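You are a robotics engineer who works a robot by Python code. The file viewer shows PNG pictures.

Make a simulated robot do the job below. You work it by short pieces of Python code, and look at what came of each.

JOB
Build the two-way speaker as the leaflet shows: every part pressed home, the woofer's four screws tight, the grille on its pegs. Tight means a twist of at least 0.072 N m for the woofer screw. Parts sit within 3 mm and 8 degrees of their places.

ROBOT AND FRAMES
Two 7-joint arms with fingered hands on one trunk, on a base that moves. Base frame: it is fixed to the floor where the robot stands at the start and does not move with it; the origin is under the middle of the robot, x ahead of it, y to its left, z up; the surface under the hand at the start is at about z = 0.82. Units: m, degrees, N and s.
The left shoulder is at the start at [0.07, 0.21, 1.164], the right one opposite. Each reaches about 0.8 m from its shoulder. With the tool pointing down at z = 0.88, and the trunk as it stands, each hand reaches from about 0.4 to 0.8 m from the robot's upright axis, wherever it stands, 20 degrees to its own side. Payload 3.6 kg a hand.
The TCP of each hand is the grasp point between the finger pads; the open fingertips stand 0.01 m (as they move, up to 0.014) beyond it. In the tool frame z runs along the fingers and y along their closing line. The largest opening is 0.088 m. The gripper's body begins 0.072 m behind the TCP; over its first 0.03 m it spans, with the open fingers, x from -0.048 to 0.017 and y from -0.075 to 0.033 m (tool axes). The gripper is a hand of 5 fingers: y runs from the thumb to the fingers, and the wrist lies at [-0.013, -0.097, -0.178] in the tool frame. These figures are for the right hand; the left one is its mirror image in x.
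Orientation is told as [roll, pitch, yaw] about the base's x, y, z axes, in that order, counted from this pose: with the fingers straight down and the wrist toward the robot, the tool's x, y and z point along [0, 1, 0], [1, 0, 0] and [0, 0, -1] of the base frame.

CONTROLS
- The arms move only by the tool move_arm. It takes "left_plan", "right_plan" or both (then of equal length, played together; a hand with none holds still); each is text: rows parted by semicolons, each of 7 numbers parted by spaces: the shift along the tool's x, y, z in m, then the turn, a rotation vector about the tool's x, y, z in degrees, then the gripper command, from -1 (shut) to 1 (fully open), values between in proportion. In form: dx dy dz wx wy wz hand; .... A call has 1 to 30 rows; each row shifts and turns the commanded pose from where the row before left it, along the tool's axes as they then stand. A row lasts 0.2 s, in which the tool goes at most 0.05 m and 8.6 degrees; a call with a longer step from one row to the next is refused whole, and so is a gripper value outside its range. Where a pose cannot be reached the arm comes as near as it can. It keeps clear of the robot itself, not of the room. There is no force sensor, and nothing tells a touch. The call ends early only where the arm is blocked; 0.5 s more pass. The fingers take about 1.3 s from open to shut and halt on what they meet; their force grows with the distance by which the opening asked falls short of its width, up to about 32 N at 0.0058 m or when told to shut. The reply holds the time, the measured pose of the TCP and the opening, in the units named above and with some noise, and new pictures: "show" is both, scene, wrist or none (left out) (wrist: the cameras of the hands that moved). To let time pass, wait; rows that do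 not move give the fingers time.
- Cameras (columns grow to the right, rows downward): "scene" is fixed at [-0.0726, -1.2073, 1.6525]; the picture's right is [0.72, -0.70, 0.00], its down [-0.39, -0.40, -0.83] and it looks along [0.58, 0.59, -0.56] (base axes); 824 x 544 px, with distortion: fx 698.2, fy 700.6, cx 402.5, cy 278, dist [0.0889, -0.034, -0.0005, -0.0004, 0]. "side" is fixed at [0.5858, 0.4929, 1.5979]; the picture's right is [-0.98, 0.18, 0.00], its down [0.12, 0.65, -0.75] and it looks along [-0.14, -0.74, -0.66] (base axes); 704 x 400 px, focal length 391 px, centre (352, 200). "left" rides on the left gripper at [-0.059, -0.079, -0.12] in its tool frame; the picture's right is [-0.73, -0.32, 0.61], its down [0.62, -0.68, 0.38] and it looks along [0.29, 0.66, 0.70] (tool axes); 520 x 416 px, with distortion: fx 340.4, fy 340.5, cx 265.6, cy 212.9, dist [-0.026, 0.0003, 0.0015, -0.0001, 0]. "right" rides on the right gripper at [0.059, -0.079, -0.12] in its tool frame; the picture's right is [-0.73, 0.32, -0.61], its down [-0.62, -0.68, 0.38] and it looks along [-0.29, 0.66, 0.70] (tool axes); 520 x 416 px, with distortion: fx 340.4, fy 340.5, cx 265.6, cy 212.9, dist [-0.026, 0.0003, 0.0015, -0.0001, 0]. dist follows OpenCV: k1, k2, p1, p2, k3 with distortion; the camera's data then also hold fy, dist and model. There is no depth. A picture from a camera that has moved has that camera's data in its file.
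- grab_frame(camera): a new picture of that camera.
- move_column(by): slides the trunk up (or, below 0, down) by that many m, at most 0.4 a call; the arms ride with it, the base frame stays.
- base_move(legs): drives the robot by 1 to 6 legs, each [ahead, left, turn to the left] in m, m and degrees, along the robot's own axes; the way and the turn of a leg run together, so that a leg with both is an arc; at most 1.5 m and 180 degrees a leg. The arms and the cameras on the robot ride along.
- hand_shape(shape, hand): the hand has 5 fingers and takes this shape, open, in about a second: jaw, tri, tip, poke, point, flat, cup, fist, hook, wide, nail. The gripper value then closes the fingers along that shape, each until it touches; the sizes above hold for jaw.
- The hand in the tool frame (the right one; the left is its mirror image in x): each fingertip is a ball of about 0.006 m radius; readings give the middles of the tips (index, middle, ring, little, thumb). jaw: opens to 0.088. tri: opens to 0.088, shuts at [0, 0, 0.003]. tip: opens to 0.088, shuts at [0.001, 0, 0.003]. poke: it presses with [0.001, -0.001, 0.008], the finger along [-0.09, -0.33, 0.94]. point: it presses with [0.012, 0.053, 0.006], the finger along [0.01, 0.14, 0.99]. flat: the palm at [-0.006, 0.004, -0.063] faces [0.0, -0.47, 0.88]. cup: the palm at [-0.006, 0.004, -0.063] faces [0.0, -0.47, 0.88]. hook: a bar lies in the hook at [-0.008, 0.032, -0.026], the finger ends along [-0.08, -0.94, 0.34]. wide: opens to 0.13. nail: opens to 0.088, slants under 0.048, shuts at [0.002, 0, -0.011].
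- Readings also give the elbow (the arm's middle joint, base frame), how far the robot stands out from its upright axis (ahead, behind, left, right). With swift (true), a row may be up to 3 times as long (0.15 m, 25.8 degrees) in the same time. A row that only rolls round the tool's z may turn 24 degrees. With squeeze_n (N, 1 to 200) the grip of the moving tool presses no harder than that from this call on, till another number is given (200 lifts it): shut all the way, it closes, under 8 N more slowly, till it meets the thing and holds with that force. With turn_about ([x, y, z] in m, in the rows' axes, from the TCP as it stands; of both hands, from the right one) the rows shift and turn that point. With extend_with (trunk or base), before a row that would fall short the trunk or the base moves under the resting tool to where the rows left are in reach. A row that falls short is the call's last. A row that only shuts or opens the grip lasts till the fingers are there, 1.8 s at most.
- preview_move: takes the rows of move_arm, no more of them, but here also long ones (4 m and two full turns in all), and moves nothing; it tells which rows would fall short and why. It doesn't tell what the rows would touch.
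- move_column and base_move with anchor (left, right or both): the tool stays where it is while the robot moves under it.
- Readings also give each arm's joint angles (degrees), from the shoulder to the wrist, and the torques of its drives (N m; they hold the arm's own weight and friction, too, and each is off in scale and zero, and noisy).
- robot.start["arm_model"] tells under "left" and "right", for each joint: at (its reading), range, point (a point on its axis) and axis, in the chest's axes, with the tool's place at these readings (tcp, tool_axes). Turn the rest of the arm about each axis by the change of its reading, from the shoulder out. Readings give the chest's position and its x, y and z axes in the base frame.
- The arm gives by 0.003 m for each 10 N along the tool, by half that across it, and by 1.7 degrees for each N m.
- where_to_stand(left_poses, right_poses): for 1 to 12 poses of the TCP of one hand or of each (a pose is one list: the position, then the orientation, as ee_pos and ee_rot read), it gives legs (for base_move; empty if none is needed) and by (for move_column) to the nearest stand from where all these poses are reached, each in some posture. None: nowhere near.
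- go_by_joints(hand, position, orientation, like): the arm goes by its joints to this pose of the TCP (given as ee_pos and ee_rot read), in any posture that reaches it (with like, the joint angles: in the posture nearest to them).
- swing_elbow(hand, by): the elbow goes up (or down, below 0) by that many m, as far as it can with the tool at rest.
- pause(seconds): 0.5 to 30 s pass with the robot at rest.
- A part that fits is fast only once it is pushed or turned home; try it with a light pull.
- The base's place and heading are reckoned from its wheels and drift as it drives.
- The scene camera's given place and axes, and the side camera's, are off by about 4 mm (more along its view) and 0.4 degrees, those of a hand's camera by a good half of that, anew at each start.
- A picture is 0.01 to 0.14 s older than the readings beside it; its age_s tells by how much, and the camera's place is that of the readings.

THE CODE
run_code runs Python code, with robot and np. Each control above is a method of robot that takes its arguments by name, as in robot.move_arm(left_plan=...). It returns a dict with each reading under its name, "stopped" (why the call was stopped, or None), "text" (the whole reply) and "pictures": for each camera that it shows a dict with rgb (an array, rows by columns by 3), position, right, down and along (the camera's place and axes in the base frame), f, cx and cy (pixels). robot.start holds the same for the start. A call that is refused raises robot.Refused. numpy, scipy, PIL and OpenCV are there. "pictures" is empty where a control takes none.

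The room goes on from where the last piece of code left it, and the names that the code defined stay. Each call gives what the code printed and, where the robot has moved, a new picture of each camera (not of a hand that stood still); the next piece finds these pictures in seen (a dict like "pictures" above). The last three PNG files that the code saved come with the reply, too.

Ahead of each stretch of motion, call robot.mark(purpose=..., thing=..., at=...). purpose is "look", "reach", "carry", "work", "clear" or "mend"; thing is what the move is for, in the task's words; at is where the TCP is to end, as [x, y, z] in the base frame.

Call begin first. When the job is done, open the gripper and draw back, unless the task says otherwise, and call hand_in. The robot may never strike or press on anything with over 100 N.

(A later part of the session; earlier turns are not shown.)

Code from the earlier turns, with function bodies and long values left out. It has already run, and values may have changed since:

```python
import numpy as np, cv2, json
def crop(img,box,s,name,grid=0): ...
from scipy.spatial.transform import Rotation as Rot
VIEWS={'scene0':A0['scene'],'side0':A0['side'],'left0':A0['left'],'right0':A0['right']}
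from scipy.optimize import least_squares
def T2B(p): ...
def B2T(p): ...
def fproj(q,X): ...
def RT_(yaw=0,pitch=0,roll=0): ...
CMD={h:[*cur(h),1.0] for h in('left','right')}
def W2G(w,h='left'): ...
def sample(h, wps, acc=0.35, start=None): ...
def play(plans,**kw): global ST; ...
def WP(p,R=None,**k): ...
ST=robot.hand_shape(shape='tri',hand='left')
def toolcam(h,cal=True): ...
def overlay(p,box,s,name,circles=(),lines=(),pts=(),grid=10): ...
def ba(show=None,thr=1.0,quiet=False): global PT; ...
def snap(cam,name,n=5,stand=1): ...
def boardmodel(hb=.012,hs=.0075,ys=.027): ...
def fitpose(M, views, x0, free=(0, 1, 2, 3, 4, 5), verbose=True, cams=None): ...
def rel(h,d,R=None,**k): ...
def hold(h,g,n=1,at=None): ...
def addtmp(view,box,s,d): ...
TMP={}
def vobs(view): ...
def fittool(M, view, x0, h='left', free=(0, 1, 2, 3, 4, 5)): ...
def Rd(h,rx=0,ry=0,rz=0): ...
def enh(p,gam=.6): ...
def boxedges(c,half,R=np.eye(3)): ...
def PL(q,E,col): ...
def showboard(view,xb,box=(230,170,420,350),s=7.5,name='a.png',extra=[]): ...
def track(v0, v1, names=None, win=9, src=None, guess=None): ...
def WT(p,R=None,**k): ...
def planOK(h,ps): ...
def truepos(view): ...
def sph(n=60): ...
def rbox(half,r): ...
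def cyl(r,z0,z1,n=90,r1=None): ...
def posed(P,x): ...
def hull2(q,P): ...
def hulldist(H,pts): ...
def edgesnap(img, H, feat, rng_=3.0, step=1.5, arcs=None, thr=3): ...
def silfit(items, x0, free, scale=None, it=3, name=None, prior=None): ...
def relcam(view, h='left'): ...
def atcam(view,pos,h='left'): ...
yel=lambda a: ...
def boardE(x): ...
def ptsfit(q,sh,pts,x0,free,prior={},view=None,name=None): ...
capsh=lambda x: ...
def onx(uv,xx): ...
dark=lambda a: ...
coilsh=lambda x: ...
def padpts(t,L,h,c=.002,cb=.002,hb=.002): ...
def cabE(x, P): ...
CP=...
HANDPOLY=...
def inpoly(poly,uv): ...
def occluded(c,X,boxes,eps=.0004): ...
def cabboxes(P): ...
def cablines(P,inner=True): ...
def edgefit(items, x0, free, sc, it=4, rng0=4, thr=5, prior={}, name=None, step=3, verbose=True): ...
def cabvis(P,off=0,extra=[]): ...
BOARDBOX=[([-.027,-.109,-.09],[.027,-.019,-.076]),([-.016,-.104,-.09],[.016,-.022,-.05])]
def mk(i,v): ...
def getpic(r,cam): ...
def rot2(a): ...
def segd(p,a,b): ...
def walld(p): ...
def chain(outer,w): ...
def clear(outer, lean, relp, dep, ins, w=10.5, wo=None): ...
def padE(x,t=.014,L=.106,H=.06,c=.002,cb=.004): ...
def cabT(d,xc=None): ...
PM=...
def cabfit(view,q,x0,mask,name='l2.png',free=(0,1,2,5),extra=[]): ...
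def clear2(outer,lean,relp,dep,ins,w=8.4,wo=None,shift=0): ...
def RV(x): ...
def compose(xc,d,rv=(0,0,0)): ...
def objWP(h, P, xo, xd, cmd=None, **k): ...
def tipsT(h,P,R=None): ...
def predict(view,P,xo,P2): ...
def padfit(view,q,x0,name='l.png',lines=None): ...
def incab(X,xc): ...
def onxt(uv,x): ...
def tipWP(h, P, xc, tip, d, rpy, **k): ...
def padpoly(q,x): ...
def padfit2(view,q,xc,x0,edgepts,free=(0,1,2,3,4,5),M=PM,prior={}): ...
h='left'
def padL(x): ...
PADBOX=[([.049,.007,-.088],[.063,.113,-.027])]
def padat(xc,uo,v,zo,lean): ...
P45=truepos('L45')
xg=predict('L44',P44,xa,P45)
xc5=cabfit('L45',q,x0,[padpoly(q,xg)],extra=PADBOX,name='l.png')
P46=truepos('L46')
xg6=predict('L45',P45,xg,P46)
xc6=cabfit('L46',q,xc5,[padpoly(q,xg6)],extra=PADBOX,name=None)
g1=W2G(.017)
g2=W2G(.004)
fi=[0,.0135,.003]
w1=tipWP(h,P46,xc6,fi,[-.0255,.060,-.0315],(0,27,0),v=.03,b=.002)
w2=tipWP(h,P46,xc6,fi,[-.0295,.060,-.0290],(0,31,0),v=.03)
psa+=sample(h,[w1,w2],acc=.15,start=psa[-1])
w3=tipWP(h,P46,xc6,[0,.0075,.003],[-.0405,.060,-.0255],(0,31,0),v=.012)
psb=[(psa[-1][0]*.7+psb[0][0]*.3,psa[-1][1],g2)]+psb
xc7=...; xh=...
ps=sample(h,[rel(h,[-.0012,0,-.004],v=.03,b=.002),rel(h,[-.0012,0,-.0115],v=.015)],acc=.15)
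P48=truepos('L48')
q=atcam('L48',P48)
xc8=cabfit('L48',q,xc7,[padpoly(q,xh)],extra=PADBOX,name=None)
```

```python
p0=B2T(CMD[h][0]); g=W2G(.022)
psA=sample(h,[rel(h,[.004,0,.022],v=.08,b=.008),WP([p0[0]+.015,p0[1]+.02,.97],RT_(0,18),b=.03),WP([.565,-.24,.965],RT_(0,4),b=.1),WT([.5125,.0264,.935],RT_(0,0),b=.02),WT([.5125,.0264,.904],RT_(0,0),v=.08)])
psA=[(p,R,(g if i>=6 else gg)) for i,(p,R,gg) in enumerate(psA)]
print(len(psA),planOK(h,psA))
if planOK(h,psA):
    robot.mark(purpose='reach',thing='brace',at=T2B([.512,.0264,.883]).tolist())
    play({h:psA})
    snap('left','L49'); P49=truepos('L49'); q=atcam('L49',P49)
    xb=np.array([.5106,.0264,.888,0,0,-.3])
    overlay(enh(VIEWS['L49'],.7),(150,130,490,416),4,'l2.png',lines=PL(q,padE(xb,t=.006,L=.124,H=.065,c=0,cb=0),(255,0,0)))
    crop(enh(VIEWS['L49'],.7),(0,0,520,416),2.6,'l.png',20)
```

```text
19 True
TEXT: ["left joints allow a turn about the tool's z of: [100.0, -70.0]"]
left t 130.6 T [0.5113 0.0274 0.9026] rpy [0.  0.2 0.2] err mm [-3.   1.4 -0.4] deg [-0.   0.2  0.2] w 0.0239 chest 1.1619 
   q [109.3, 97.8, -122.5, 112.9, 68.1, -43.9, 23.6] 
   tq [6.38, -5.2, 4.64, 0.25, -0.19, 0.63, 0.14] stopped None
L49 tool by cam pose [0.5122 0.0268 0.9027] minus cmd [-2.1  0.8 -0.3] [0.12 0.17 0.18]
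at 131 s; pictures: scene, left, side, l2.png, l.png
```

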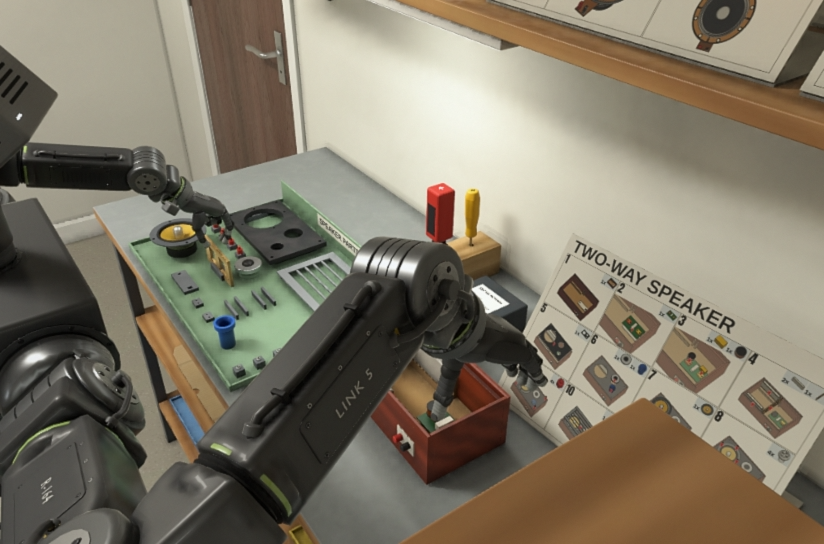

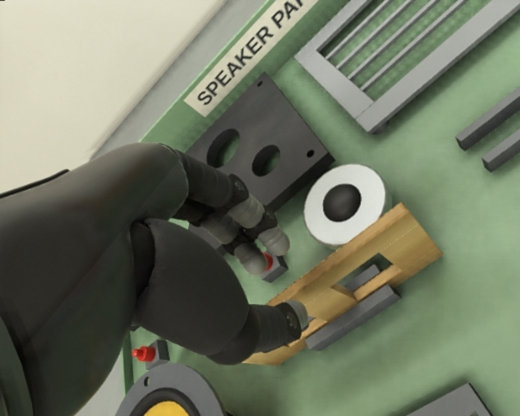

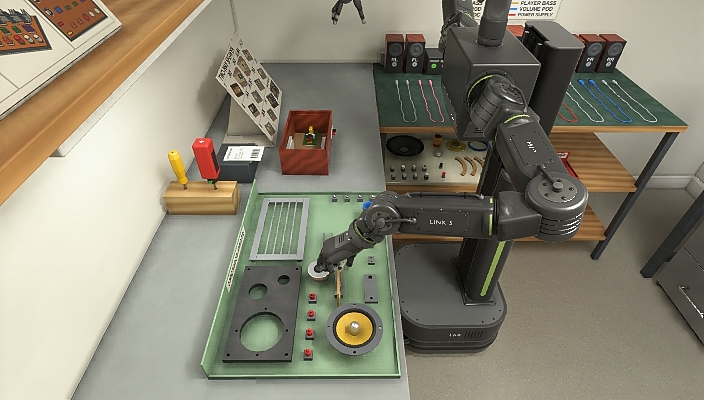

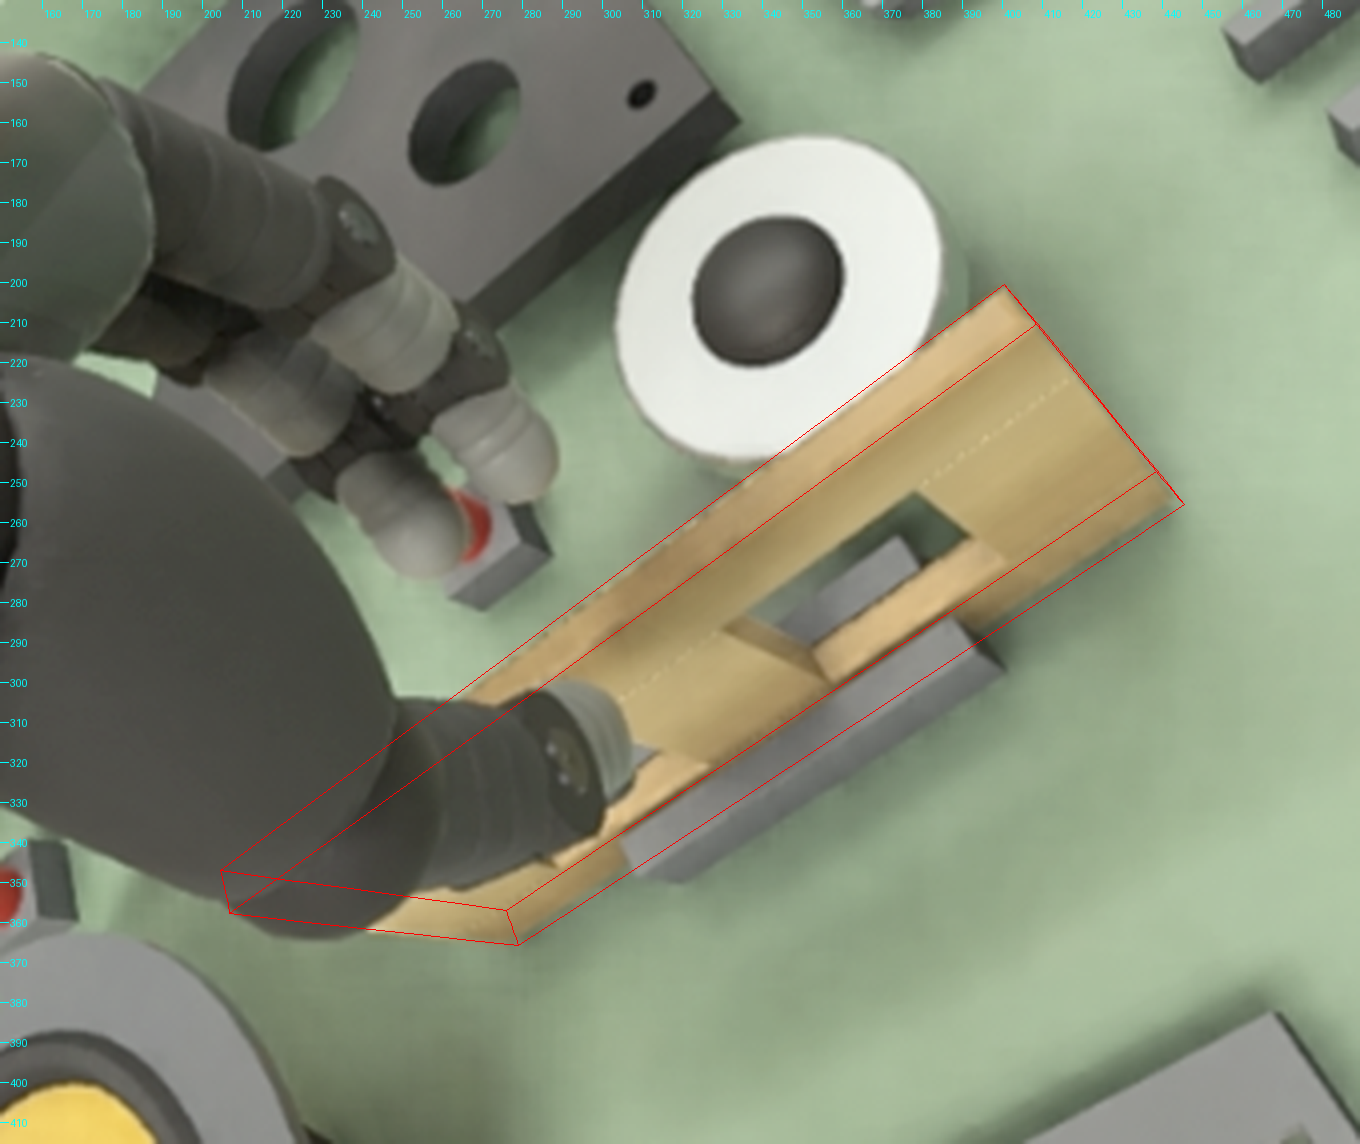

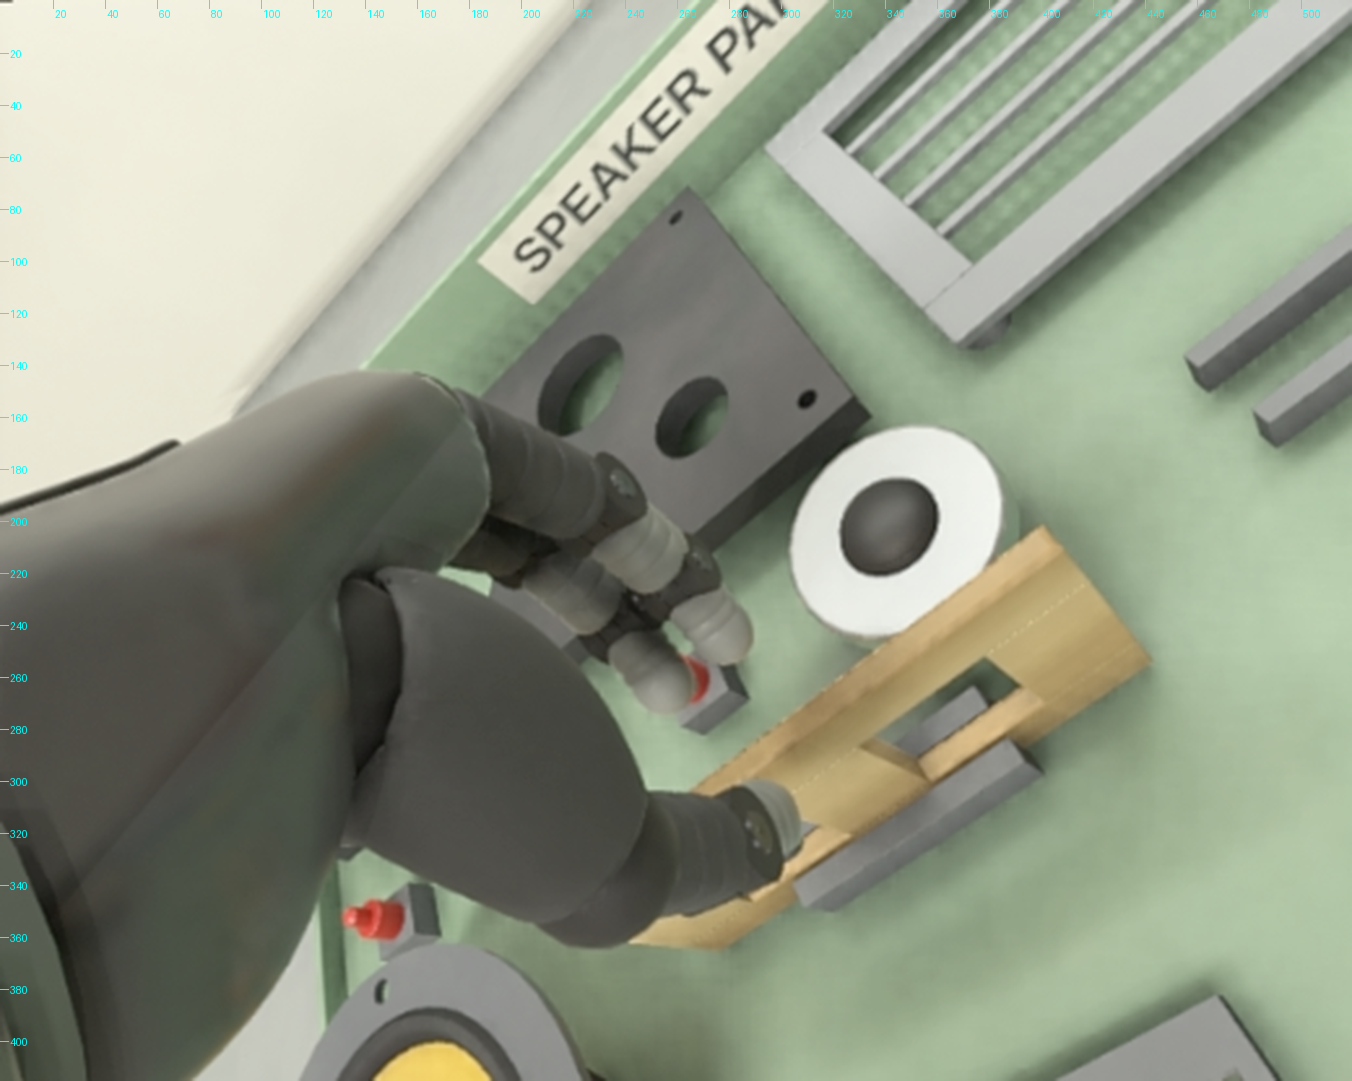

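```python
xcN=np.array([.6257,-.543,.9197,0,0,-1.6]); ya=xcN[5]
psA=sample(h,[WT([.5122,.0262,.8825],RT_(-.3,0),v=.07)]); psA+=hold(h,-1,at=psA[-1])
Ph=posed(np.array([0,-.003,.066]),xcN)
psB=sample(h,[WT([.5122,.0262,.95],RT_(-.3,0),v=.15,b=.03),WT([.58,-.24,.998],RT_(-40,0),b=.1),WT([Ph[0],Ph[1]+.02,.998],RT_(ya-86,0),b=.012),WT(Ph,RT_(ya-90,0),v=.08)],start=psA[-1])
psC=sample(h,[WT(Ph-[0,0,.1],RT_(ya-90,0))],start=psB[-1])
print(len(psB),planOK(h,psA+psB),planOK(h,psA+psB+psC))
if planOK(h,psA+psB+psC):
    play({h:psA},squeeze_n=12)
    snap('left','L50'); P50=truepos('L50')
    if ST['left_width']<.009:
        robot.mark(purpose='carry',thing='brace',at=T2B(Ph-[0,0,.095]).tolist())
        play({h:psB})
        snap('left','L51'); P51=truepos('L51'); q=atcam('L51',P51)
        crop(enh(VIEWS['L51'],.6),(0,0,520,416),2.6,'l2.png',20)
```

```text
19 True True
TEXT: ["left joints allow a turn about the tool's z of: [100.0, -80.0]"]
left t 133.1 T [0.5104 0.0271 0.8828] rpy [ 0.   0.2 -0.3] err mm [-3.6  1.3  1.3] deg [0.  0.2 0. ] w 0.0043 chest 1.1619 
   q [107.1, 96.7, -124.5, 111.7, 66.3, -39.7, 24.8] 
   tq [7.08, -3.46, 4.97, 0.57, -0.17, 0.35, 0.04] stopped None
L50 tool by cam pose [0.5104 0.0262 0.8819] minus cmd [-3.6  0.4  0.4] [0.11 0.15 0.02]
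TEXT: ["left joints allow a turn about the tool's z of: [20.0, -130.0]"]
left t 138.2 T [ 0.626  -0.5443  0.9841] rpy [  0.   -0.3 -91.5] err mm [-1.5  2.1 -0.6] deg [-0.3  0.   0.1] w 0.0034 chest 1.1638 
   q [90.9, 4.7, -91.5, 62.0, 115.0, -59.3, -41.4] 
   tq [20.7, 0.2, 4.61, 0.08, 0.27, 0.31, 0.06] stopped None
L51 tool by cam pose [ 0.626  -0.5457  0.9854] minus cmd [-1.4  0.7  0.7] [-0.11 -0.14  0.06]
at 138 s; pictures: scene, left, side, l2.png
```

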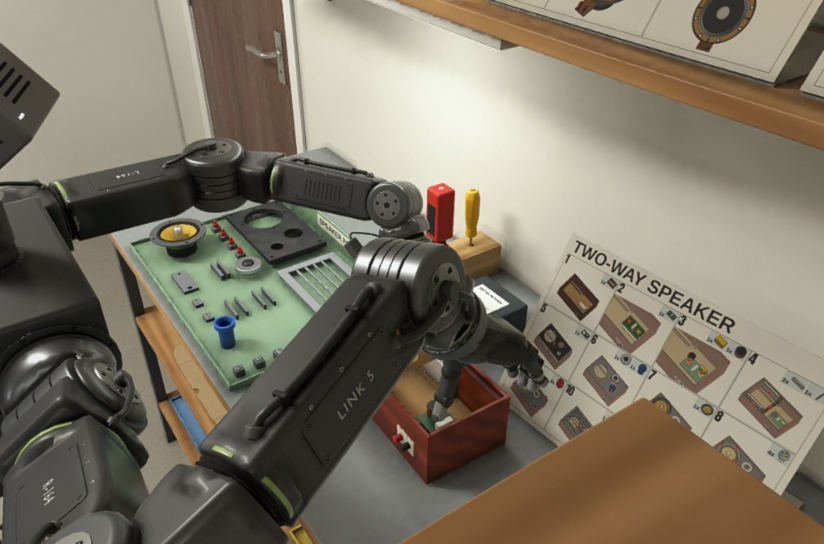

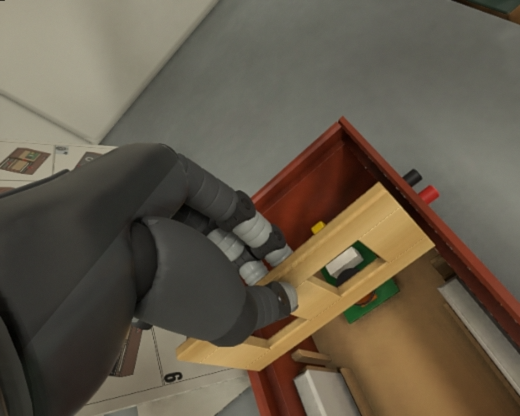

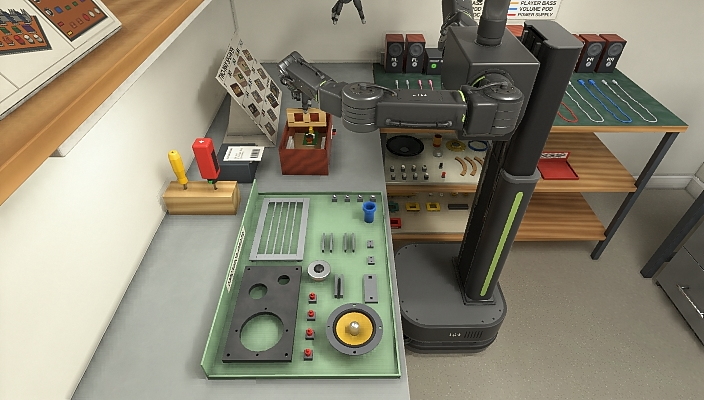

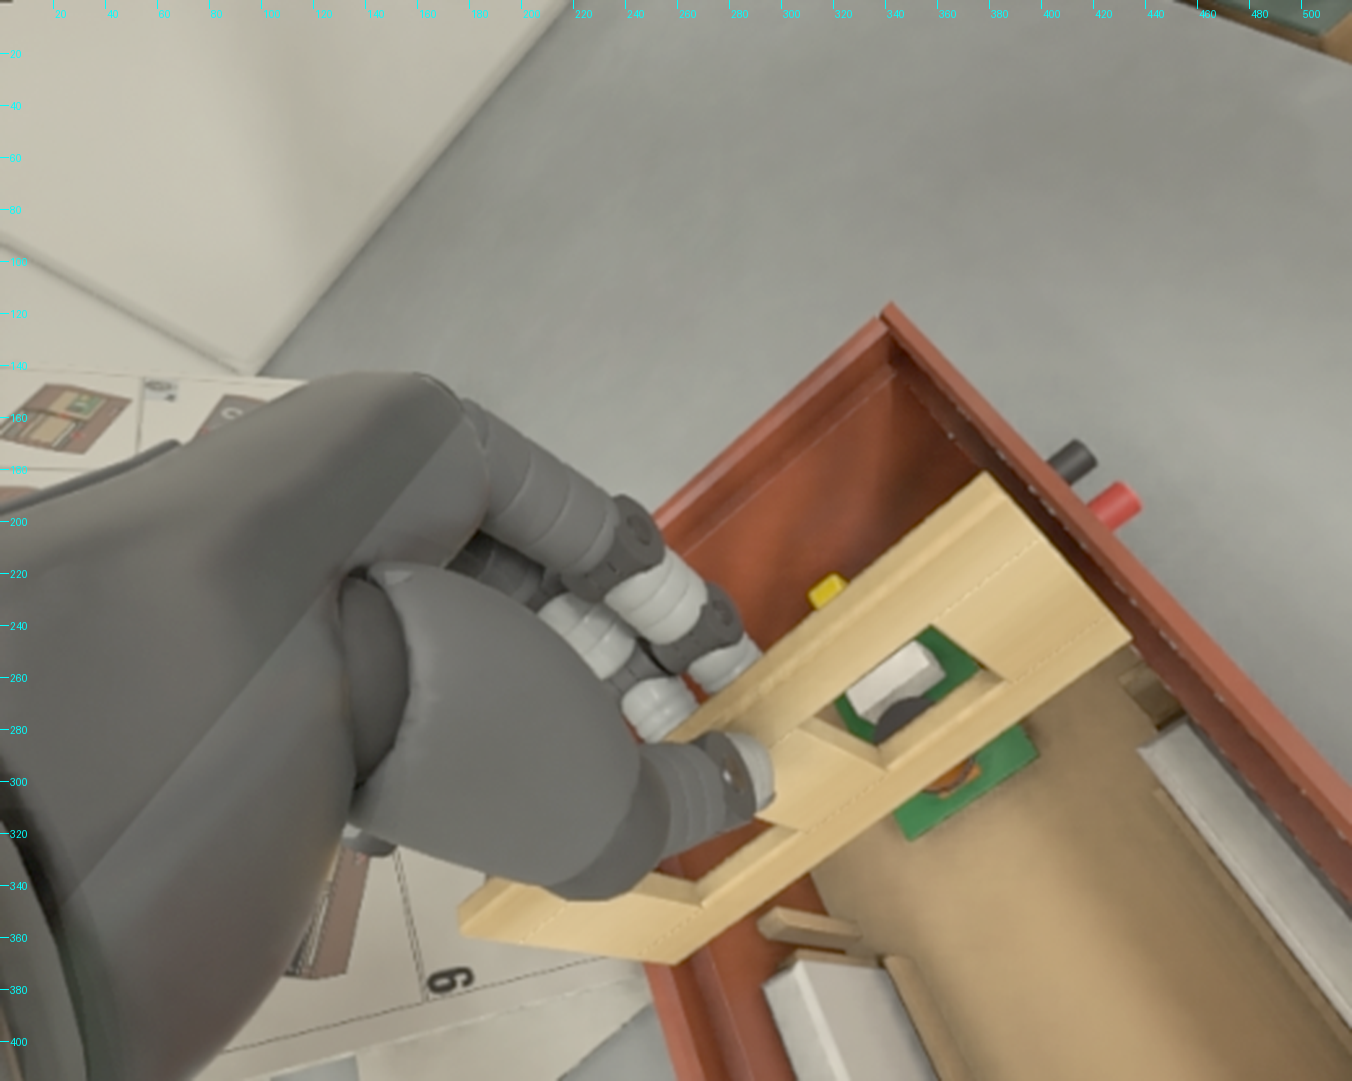

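```python
b=(160,165,450,385)
crop(enh(VIEWS['L51'],.8),b,4.8,'l.png',10)
crop(enh(VIEWS['L50'],.8),b,4.8,'l2.png',10)
snap('side','D51'); crop(enh(VIEWS['D51'],.8),(265,90,355,185),12,'d.png',10)
```

```text
at 138 s; pictures: l.png, l2.png, d.png
```

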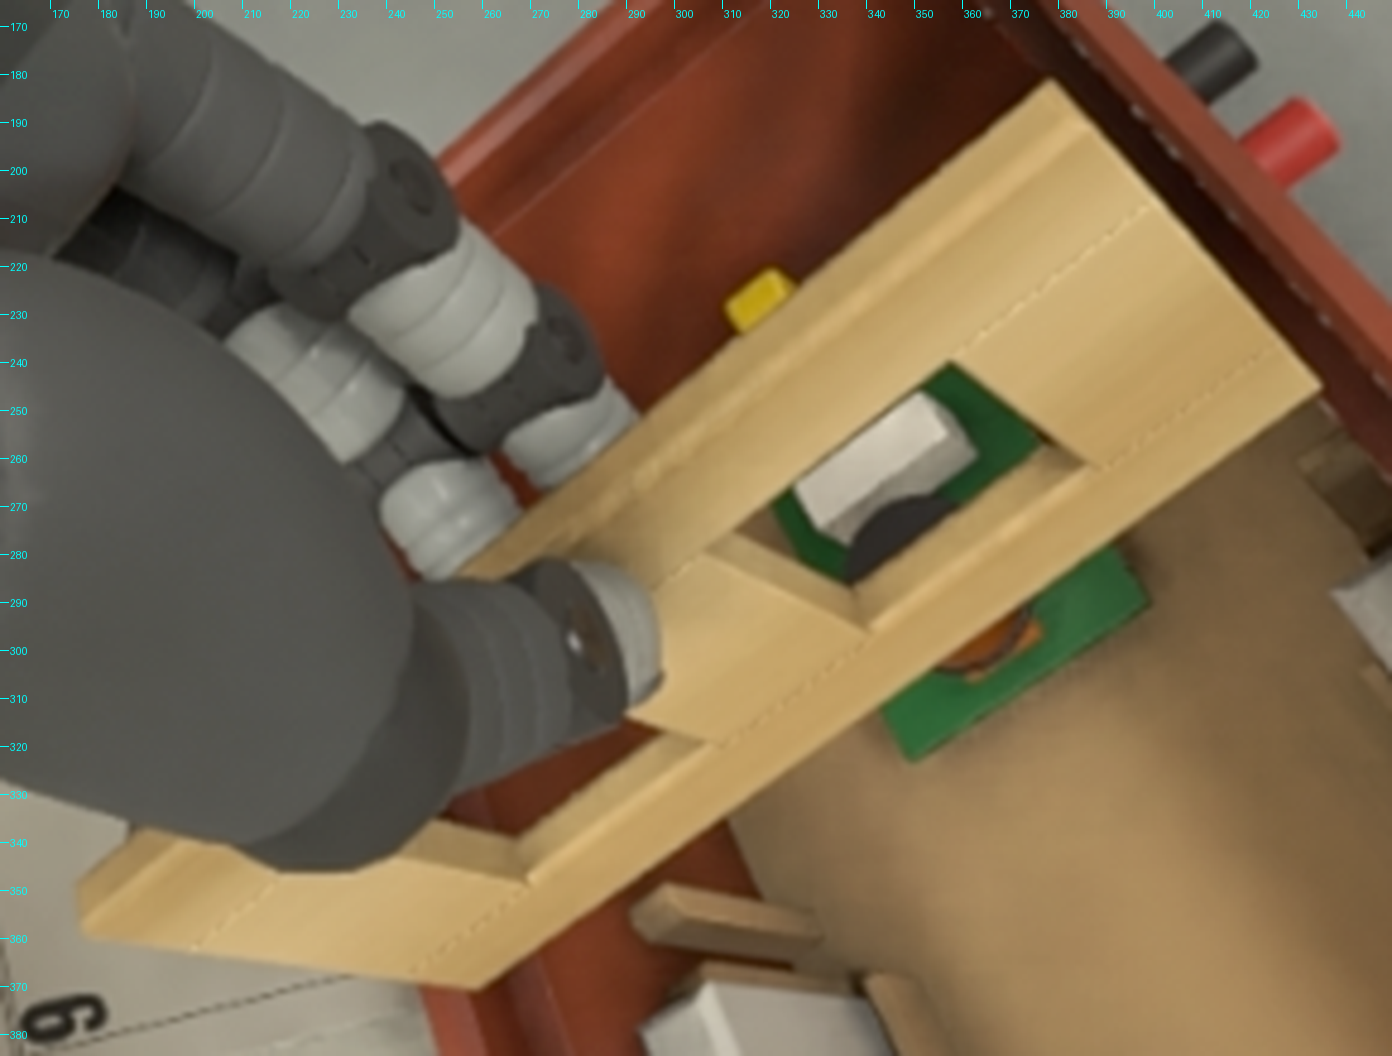

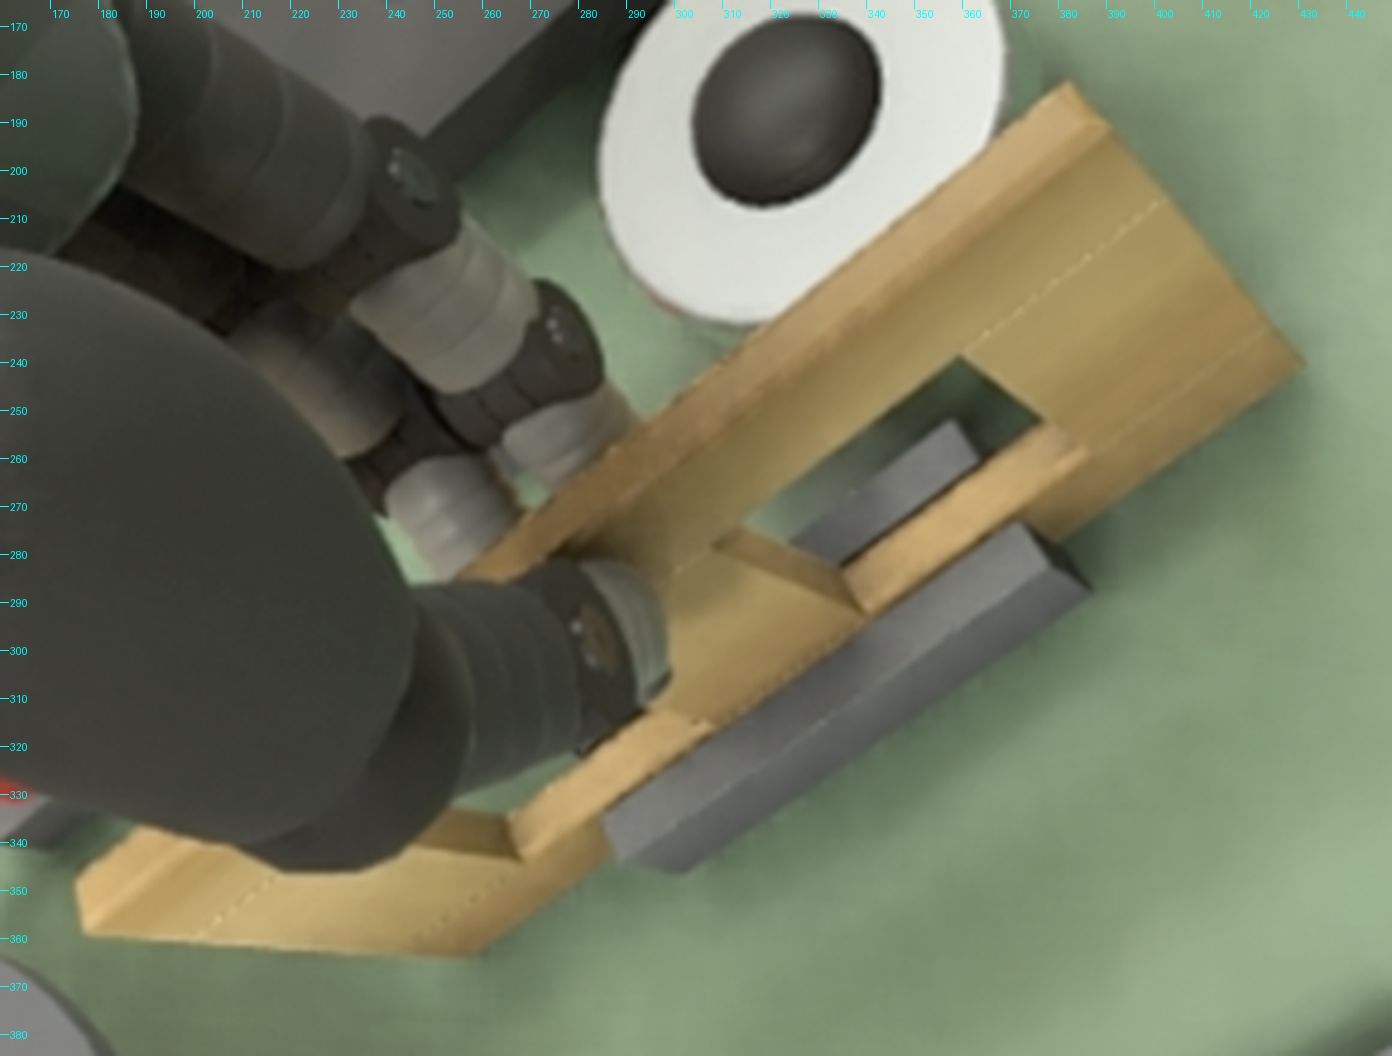

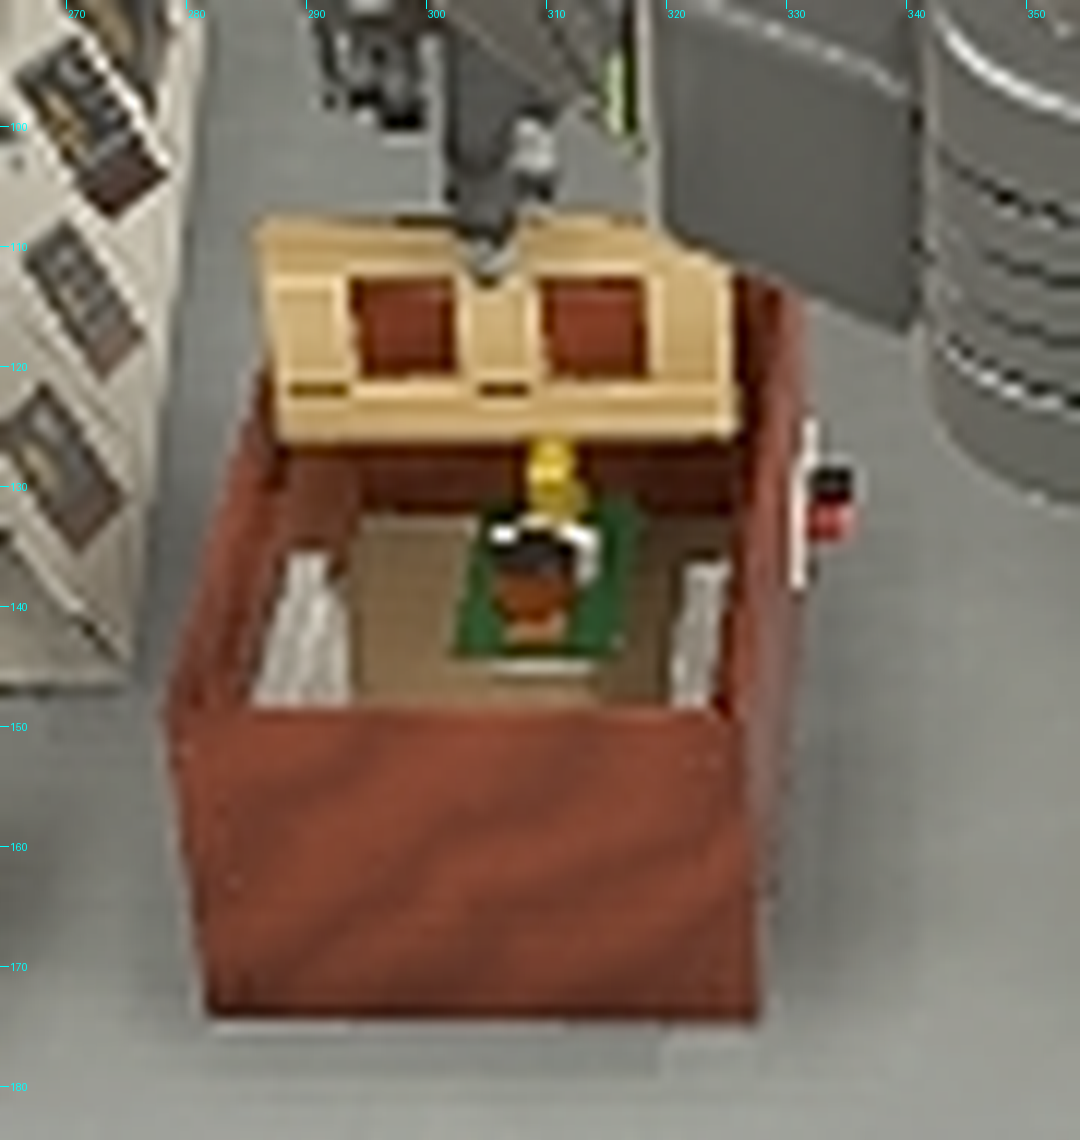

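```python
b=(160,165,450,385)
TMP['L51']={};TMP['L50']={};TMP['L49']={}
addtmp('L51',b,4.8,{'t_pm':(1051,80),'t_mm':(1089,121),'b_mm':(1323,387),'b_mp':(482,990),'t_mp':(82,936),'t_pp':(76,883),'w1':(951,360),'w2':(1088,464),'w3':(871,629),'w4':(712,742),'w5':(529,883)})
addtmp('L50',b,4.8,{'t_pm':(1069,80),'t_mm':(1108,122),'b_mm':(1306,364),'b_mp':(472,956),'t_mp':(83,933),'t_pp':(75,880),'w1':(960,354),'w2':(1088,452),'w3':(868,614),'w4':(711,723),'w5':(524,860)})
addtmp('L49',(150,130,490,416),4,{'t_pm':(1005,288),'t_mm':(1035,323),'b_mm':(1171,497),'b_mp':(508,944),'w1':(914,491),'w2':(1007,560),'w3':(834,684),'w4':(711,765),'w5':(556,868)})
def BRM(L,H,t,a,b_,c,d): return {'t_pm':[t/2,-L/2,0],'t_mm':[-t/2,-L/2,0],'b_mm':[-t/2,-L/2,-H],'b_mp':[-t/2,L/2,-H],'t_mp':[-t/2,L/2,0],'t_pp':[t/2,L/2,0],'w1':[-t/2,-a,-c],'w2':[-t/2,-a,-d],'w3':[-t/2,-b_,-d],'w4':[-t/2,b_,-d],'w5':[-t/2,a,-d]}
vs=['L49','L50','L51']; Ps=[P49,P50,P51]; qs=[atcam(v,P) for v,P in zip(vs,Ps)]
def f(y,L):
    M=BRM(L,*y[:6]); r=[]
    for i,v in enumerate(vs):
        x=y[6+6*i:12+6*i]; o=TMP[v]
        r.append((fproj(qs[i],T2B(posed(np.array([M[n] for n in o]),x)))-np.array(list(o.values()))).ravel())
    return np.concatenate(r)
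y0=np.r_[.062,.006,.04,.01,.016,.048,xb,xb,P51+[0,0,.005],0,0,-91]
for L in(.124,.125):
    s=least_squares(f,y0,args=(L,),x_scale=[.001]*6+([.001]*3+[1]*3)*3); y=s.x
    print(L,np.round(y[:6]*1000,1),'rms',np.sqrt(np.mean(s.fun**2)).round(2))
    for i in range(3): print('  ',np.round(y[6+6*i:9+6*i],4),np.round(Rot.from_rotvec(y[9+6*i:12+6*i],degrees=True).as_euler('xyz',degrees=True),2),'rel',np.round((y[6+6*i:9+6*i]-Ps[i])*1000,1))
print(VIEWS['L50']['tips'],VIEWS['L51']['tips'])
BR=BRM(L,*y[:6]); xr=y[18:24].copy()
def brpoly(q,x): return hull2(q,posed(padpts(.006,.125,.063,0.0001,.0001,.0001),x)).tolist()
PADBOX=[([.049,.007,-.088],[.063,.113,-.027]),([-.063,.007,-.088],[-.049,.113,-.027])]
xc=cabfit('L51',q,xcN,[brpoly(q,xr)],extra=PADBOX,name='l.png')
for n in list(BR)[:6]: print(n,np.round(incab(posed(np.array(BR[n]),xr),xc)*1000,1))
```

```text
0.124 [62.6  5.5 40.  11.  14.7 47.1] rms 0.39
   [0.5105 0.0266 0.8871] [ 0.29 -0.42  0.23] rel [ -1.1   0.3 -15.7]
   [0.5082 0.0266 0.8876] [-0.15 -1.49  0.34] rel [-2.1  0.8  5.1]
   [ 0.6276 -0.5445  0.9897] [ -0.85   2.11 -90.6 ] rel [1.8 1.3 4.9]
0.125 [63.1  5.6 40.3 11.1 14.8 47.4] rms 0.39
   [0.5111 0.027  0.886 ] [ 0.29 -0.42  0.23] rel [ -0.5   0.7 -16.8]
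   [0.5088 0.0271 0.8867] [-0.15 -1.49  0.34] rel [-1.4  1.2  4.2]
   [ 0.6281 -0.5451  0.9888] [ -0.85   2.11 -90.6 ] rel [2.3 0.7 3.9]
[[-0.0072, 0.006, 0.0029], [0.0077, 0.0044, 0.003], [0.0217, -0.0062, -0.0477], [0.031, -0.0076, -0.054], [-0.0008, -0.0079, 0.0014]] [[-0.0072, 0.006, 0.0029], [0.0077, 0.0044, 0.003], [0.021, -0.0035, -0.0551], [0.0319, -0.004, -0.0589], [0.0008, -0.0083, 0.0021]]
edgefit [ 626.04 -539.4   919.63   -1.42] n 610 med 0.33 sd [0.11 0.24 0.3  0.12]
t_pm [-60.2  -9.3  70. ]
t_mm [-60.3  -3.8  70.2]
b_mm [-61.3  -1.5   7.2]
b_mp [63.7  0.4  5.4]
t_mp [64.7 -2.  68.4]
t_pp [64.7 -7.5 68.2]
at 138 s; pictures: l.png
```

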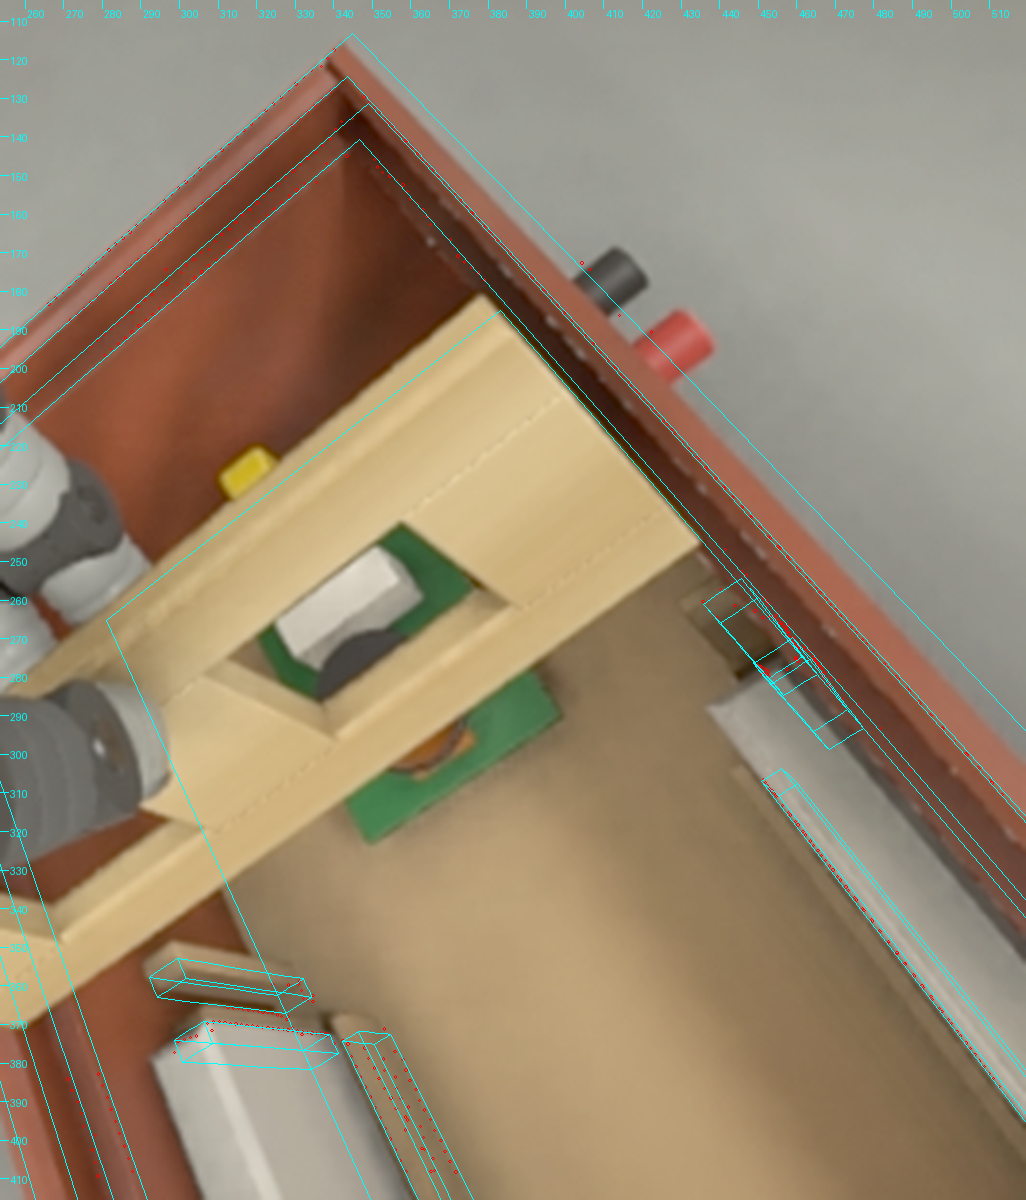

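```python
def cabscore(view,q,x,mask,extra):
    img=cv2.GaussianBlur(enh(VIEWS[view],.6).astype(np.float32),(0,0),.8)
    return img
def cabfit2(view,q,x0,mask,extra=[],name='l.png',span=.004,free=(0,1,2,5)):
    # coarse search on edge strength, then the fine fit
    img=cv2.GaussianBlur(enh(VIEWS[view],.6).astype(np.float32),(0,0),.8)
    gx=cv2.Sobel(img,cv2.CV_32F,1,0); gy=cv2.Sobel(img,cv2.CV_32F,0,1)
    x0=np.array(x0,float); E=np.array(cabE(x0,CP)); X=[];D=[]
    for e in E:
        n=max(2,int(np.linalg.norm(e[1]-e[0])/.002)); X.append(np.linspace(e[0],e[1],n)); D.append(np.tile((e[1]-e[0])/np.linalg.norm(e[1]-e[0]),(n,1)))
    X=np.vstack(X);D=np.vstack(D); XB=T2B(X); ok=((XB-q['position'])@q['along']/np.linalg.norm(XB-q['position'],axis=1)>.6)&cabvis(CP,0,BOARDBOX+extra)(x0,X,B2T(q['position']))
    X,D=X[ok],D[ok]; uv=fproj(q,T2B(X)); H_,W_=img.shape[:2]; ok=(uv[:,0]>8)&(uv[:,0]<W_-9)&(uv[:,1]>8)&(uv[:,1]<H_-9)
    for poly in ([HANDPOLY] if VIEWS[view]['cam']=='left' else [])+mask: ok[ok]&=inpoly(poly,uv[ok])<-3
    X,D,uv=X[ok],D[ok],uv[ok]; T=fproj(q,T2B(X+D*.001))-uv; N=np.c_[T[:,1],-T[:,0]]; N/=np.linalg.norm(N,axis=1,keepdims=True)
    best=None
    for du in np.arange(-span,span+1e-6,.001):
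        for dv in np.arange(-span,span+1e-6,.001):
            for dz in(-.0015,0,.0015):
                U=np.round(fproj(q,T2B(X+[du,dv,dz]))).astype(int); U[:,0]=U[:,0].clip(0,W_-1); U[:,1]=U[:,1].clip(0,H_-1)
                s=np.sqrt(np.linalg.norm(gx[U[:,1],U[:,0]]*N[:,:1]+gy[U[:,1],U[:,0]]*N[:,1:],axis=1)).mean()
                if best is None or s>best[0]: best=(s,du,dv,dz)
    x0[:3]+=best[1:]
    return edgefit([dict(view=view,cam=q,lines=lambda x:cabE(x,CP),vis=cabvis(CP,0,BOARDBOX+extra),mask=([HANDPOLY] if VIEWS[view]['cam']=='left' else [])+mask)],x0,free,[.001]*3+[1]*3,name=name,rng0=2.5)
xc=cabfit2('L51',q,xcN,[brpoly(q,xr)],extra=PADBOX,span=.005)
for n in list(BR)[:6]: print(n,np.round(incab(posed(np.array(BR[n]),xr),xc)*1000,1))
```

```text
edgefit [ 628.49 -540.85  918.39   -1.49] n 802 med 0.29 sd [0.06 0.21 0.25 0.07]
t_pm [-62.7  -8.   71.3]
t_mm [-62.8  -2.5  71.5]
b_mm [-63.8  -0.2   8.5]
b_mp [61.2  1.8  6.6]
t_mp [62.2 -0.5 69.6]
t_pp [62.3 -6.  69.4]
at 138 s; pictures: l.png
```

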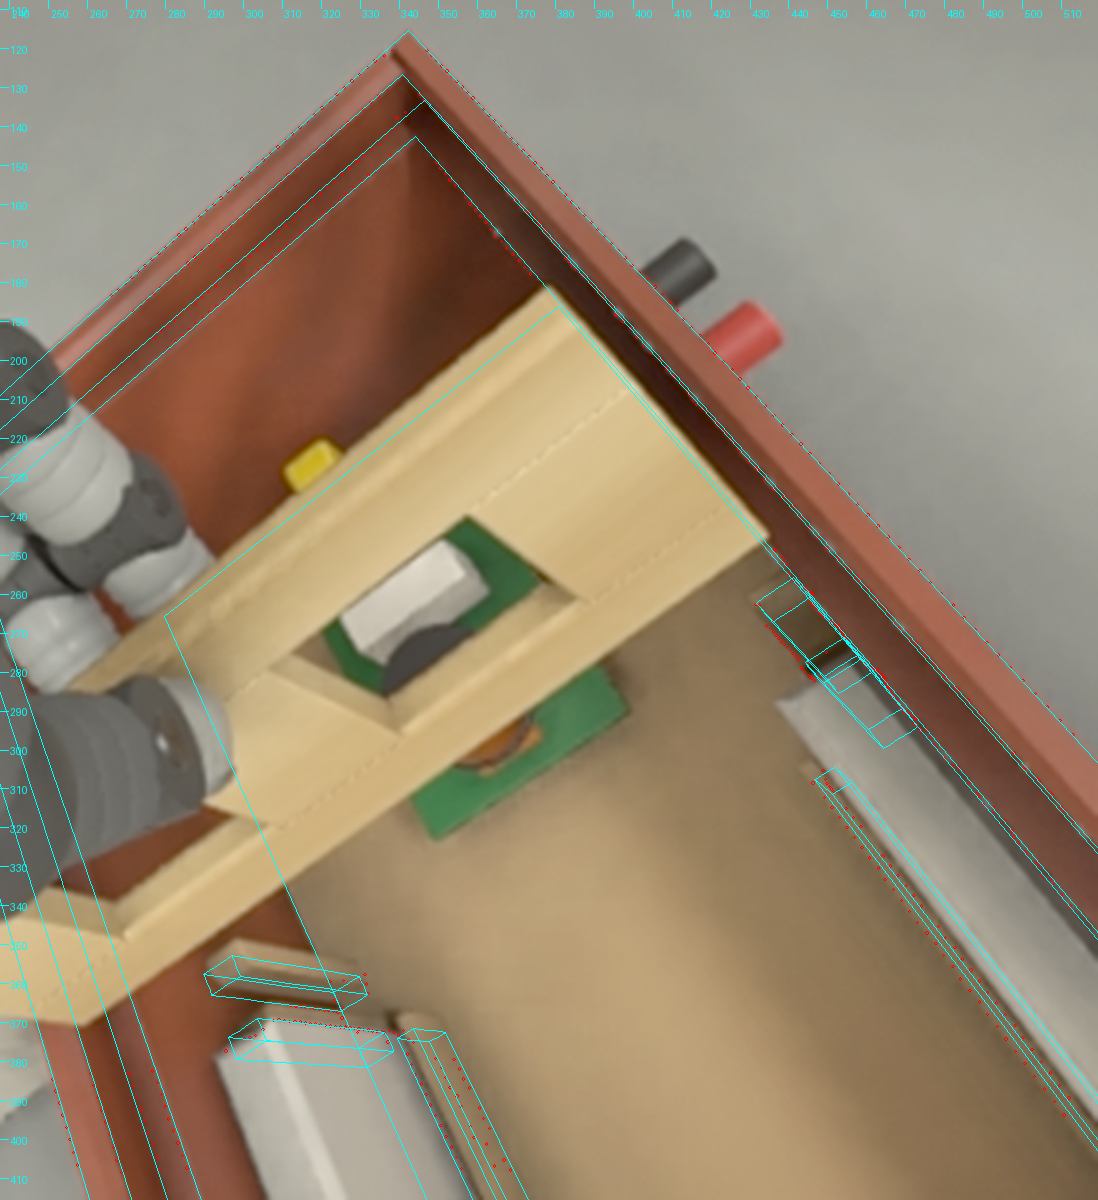

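```python
x0=xc+np.array([0,-.003,0,0,0,0]); 
def padsE(x): return [posed(e,x) for s in(-1,1) for e in padE(np.array([s*.056,.0608,-.0275,0,0,0]))]
ENDMASK=[[(240,100),(360,100),(380,180),(240,290)]]
xc=cabfit2('L51',q,xcN+[.003,0,0,0,0,0],[brpoly(q,xr)]+ENDMASK+[hull2(q,posed(padpts(.014,.106,.06),compose(xc,[s*.056,.058,-.0275]))).tolist() for s in(-1,1)],extra=PADBOX,span=.003,name=None,free=(0,1,5))
overlay(enh(VIEWS['L51'],.5),(240,230,520,416),5,'l.png',lines=PL(q,cabE(xc,CP),(0,255,255))+PL(q,padsE(xc),(255,0,0)))
crop(enh(VIEWS['L51'],.5),(240,230,520,416),5,'l2.png',10)
for n in list(BR)[:6]: print(n,np.round(incab(posed(np.array(BR[n]),xr),xc)*1000,1))
```

```text
edgefit [ 628.7  -539.03   -1.42] n 374 med 0.41 sd [0.08 0.41 0.13]
t_pm [-62.9  -9.8  68.4]
t_mm [-63.   -4.2  68.7]
b_mm [-63.9  -1.9   5.6]
b_mp [61.1 -0.1  3.8]
t_mp [62.  -2.4 66.8]
t_pp [62.1 -7.9 66.6]
at 138 s; pictures: l.png, l2.png
```

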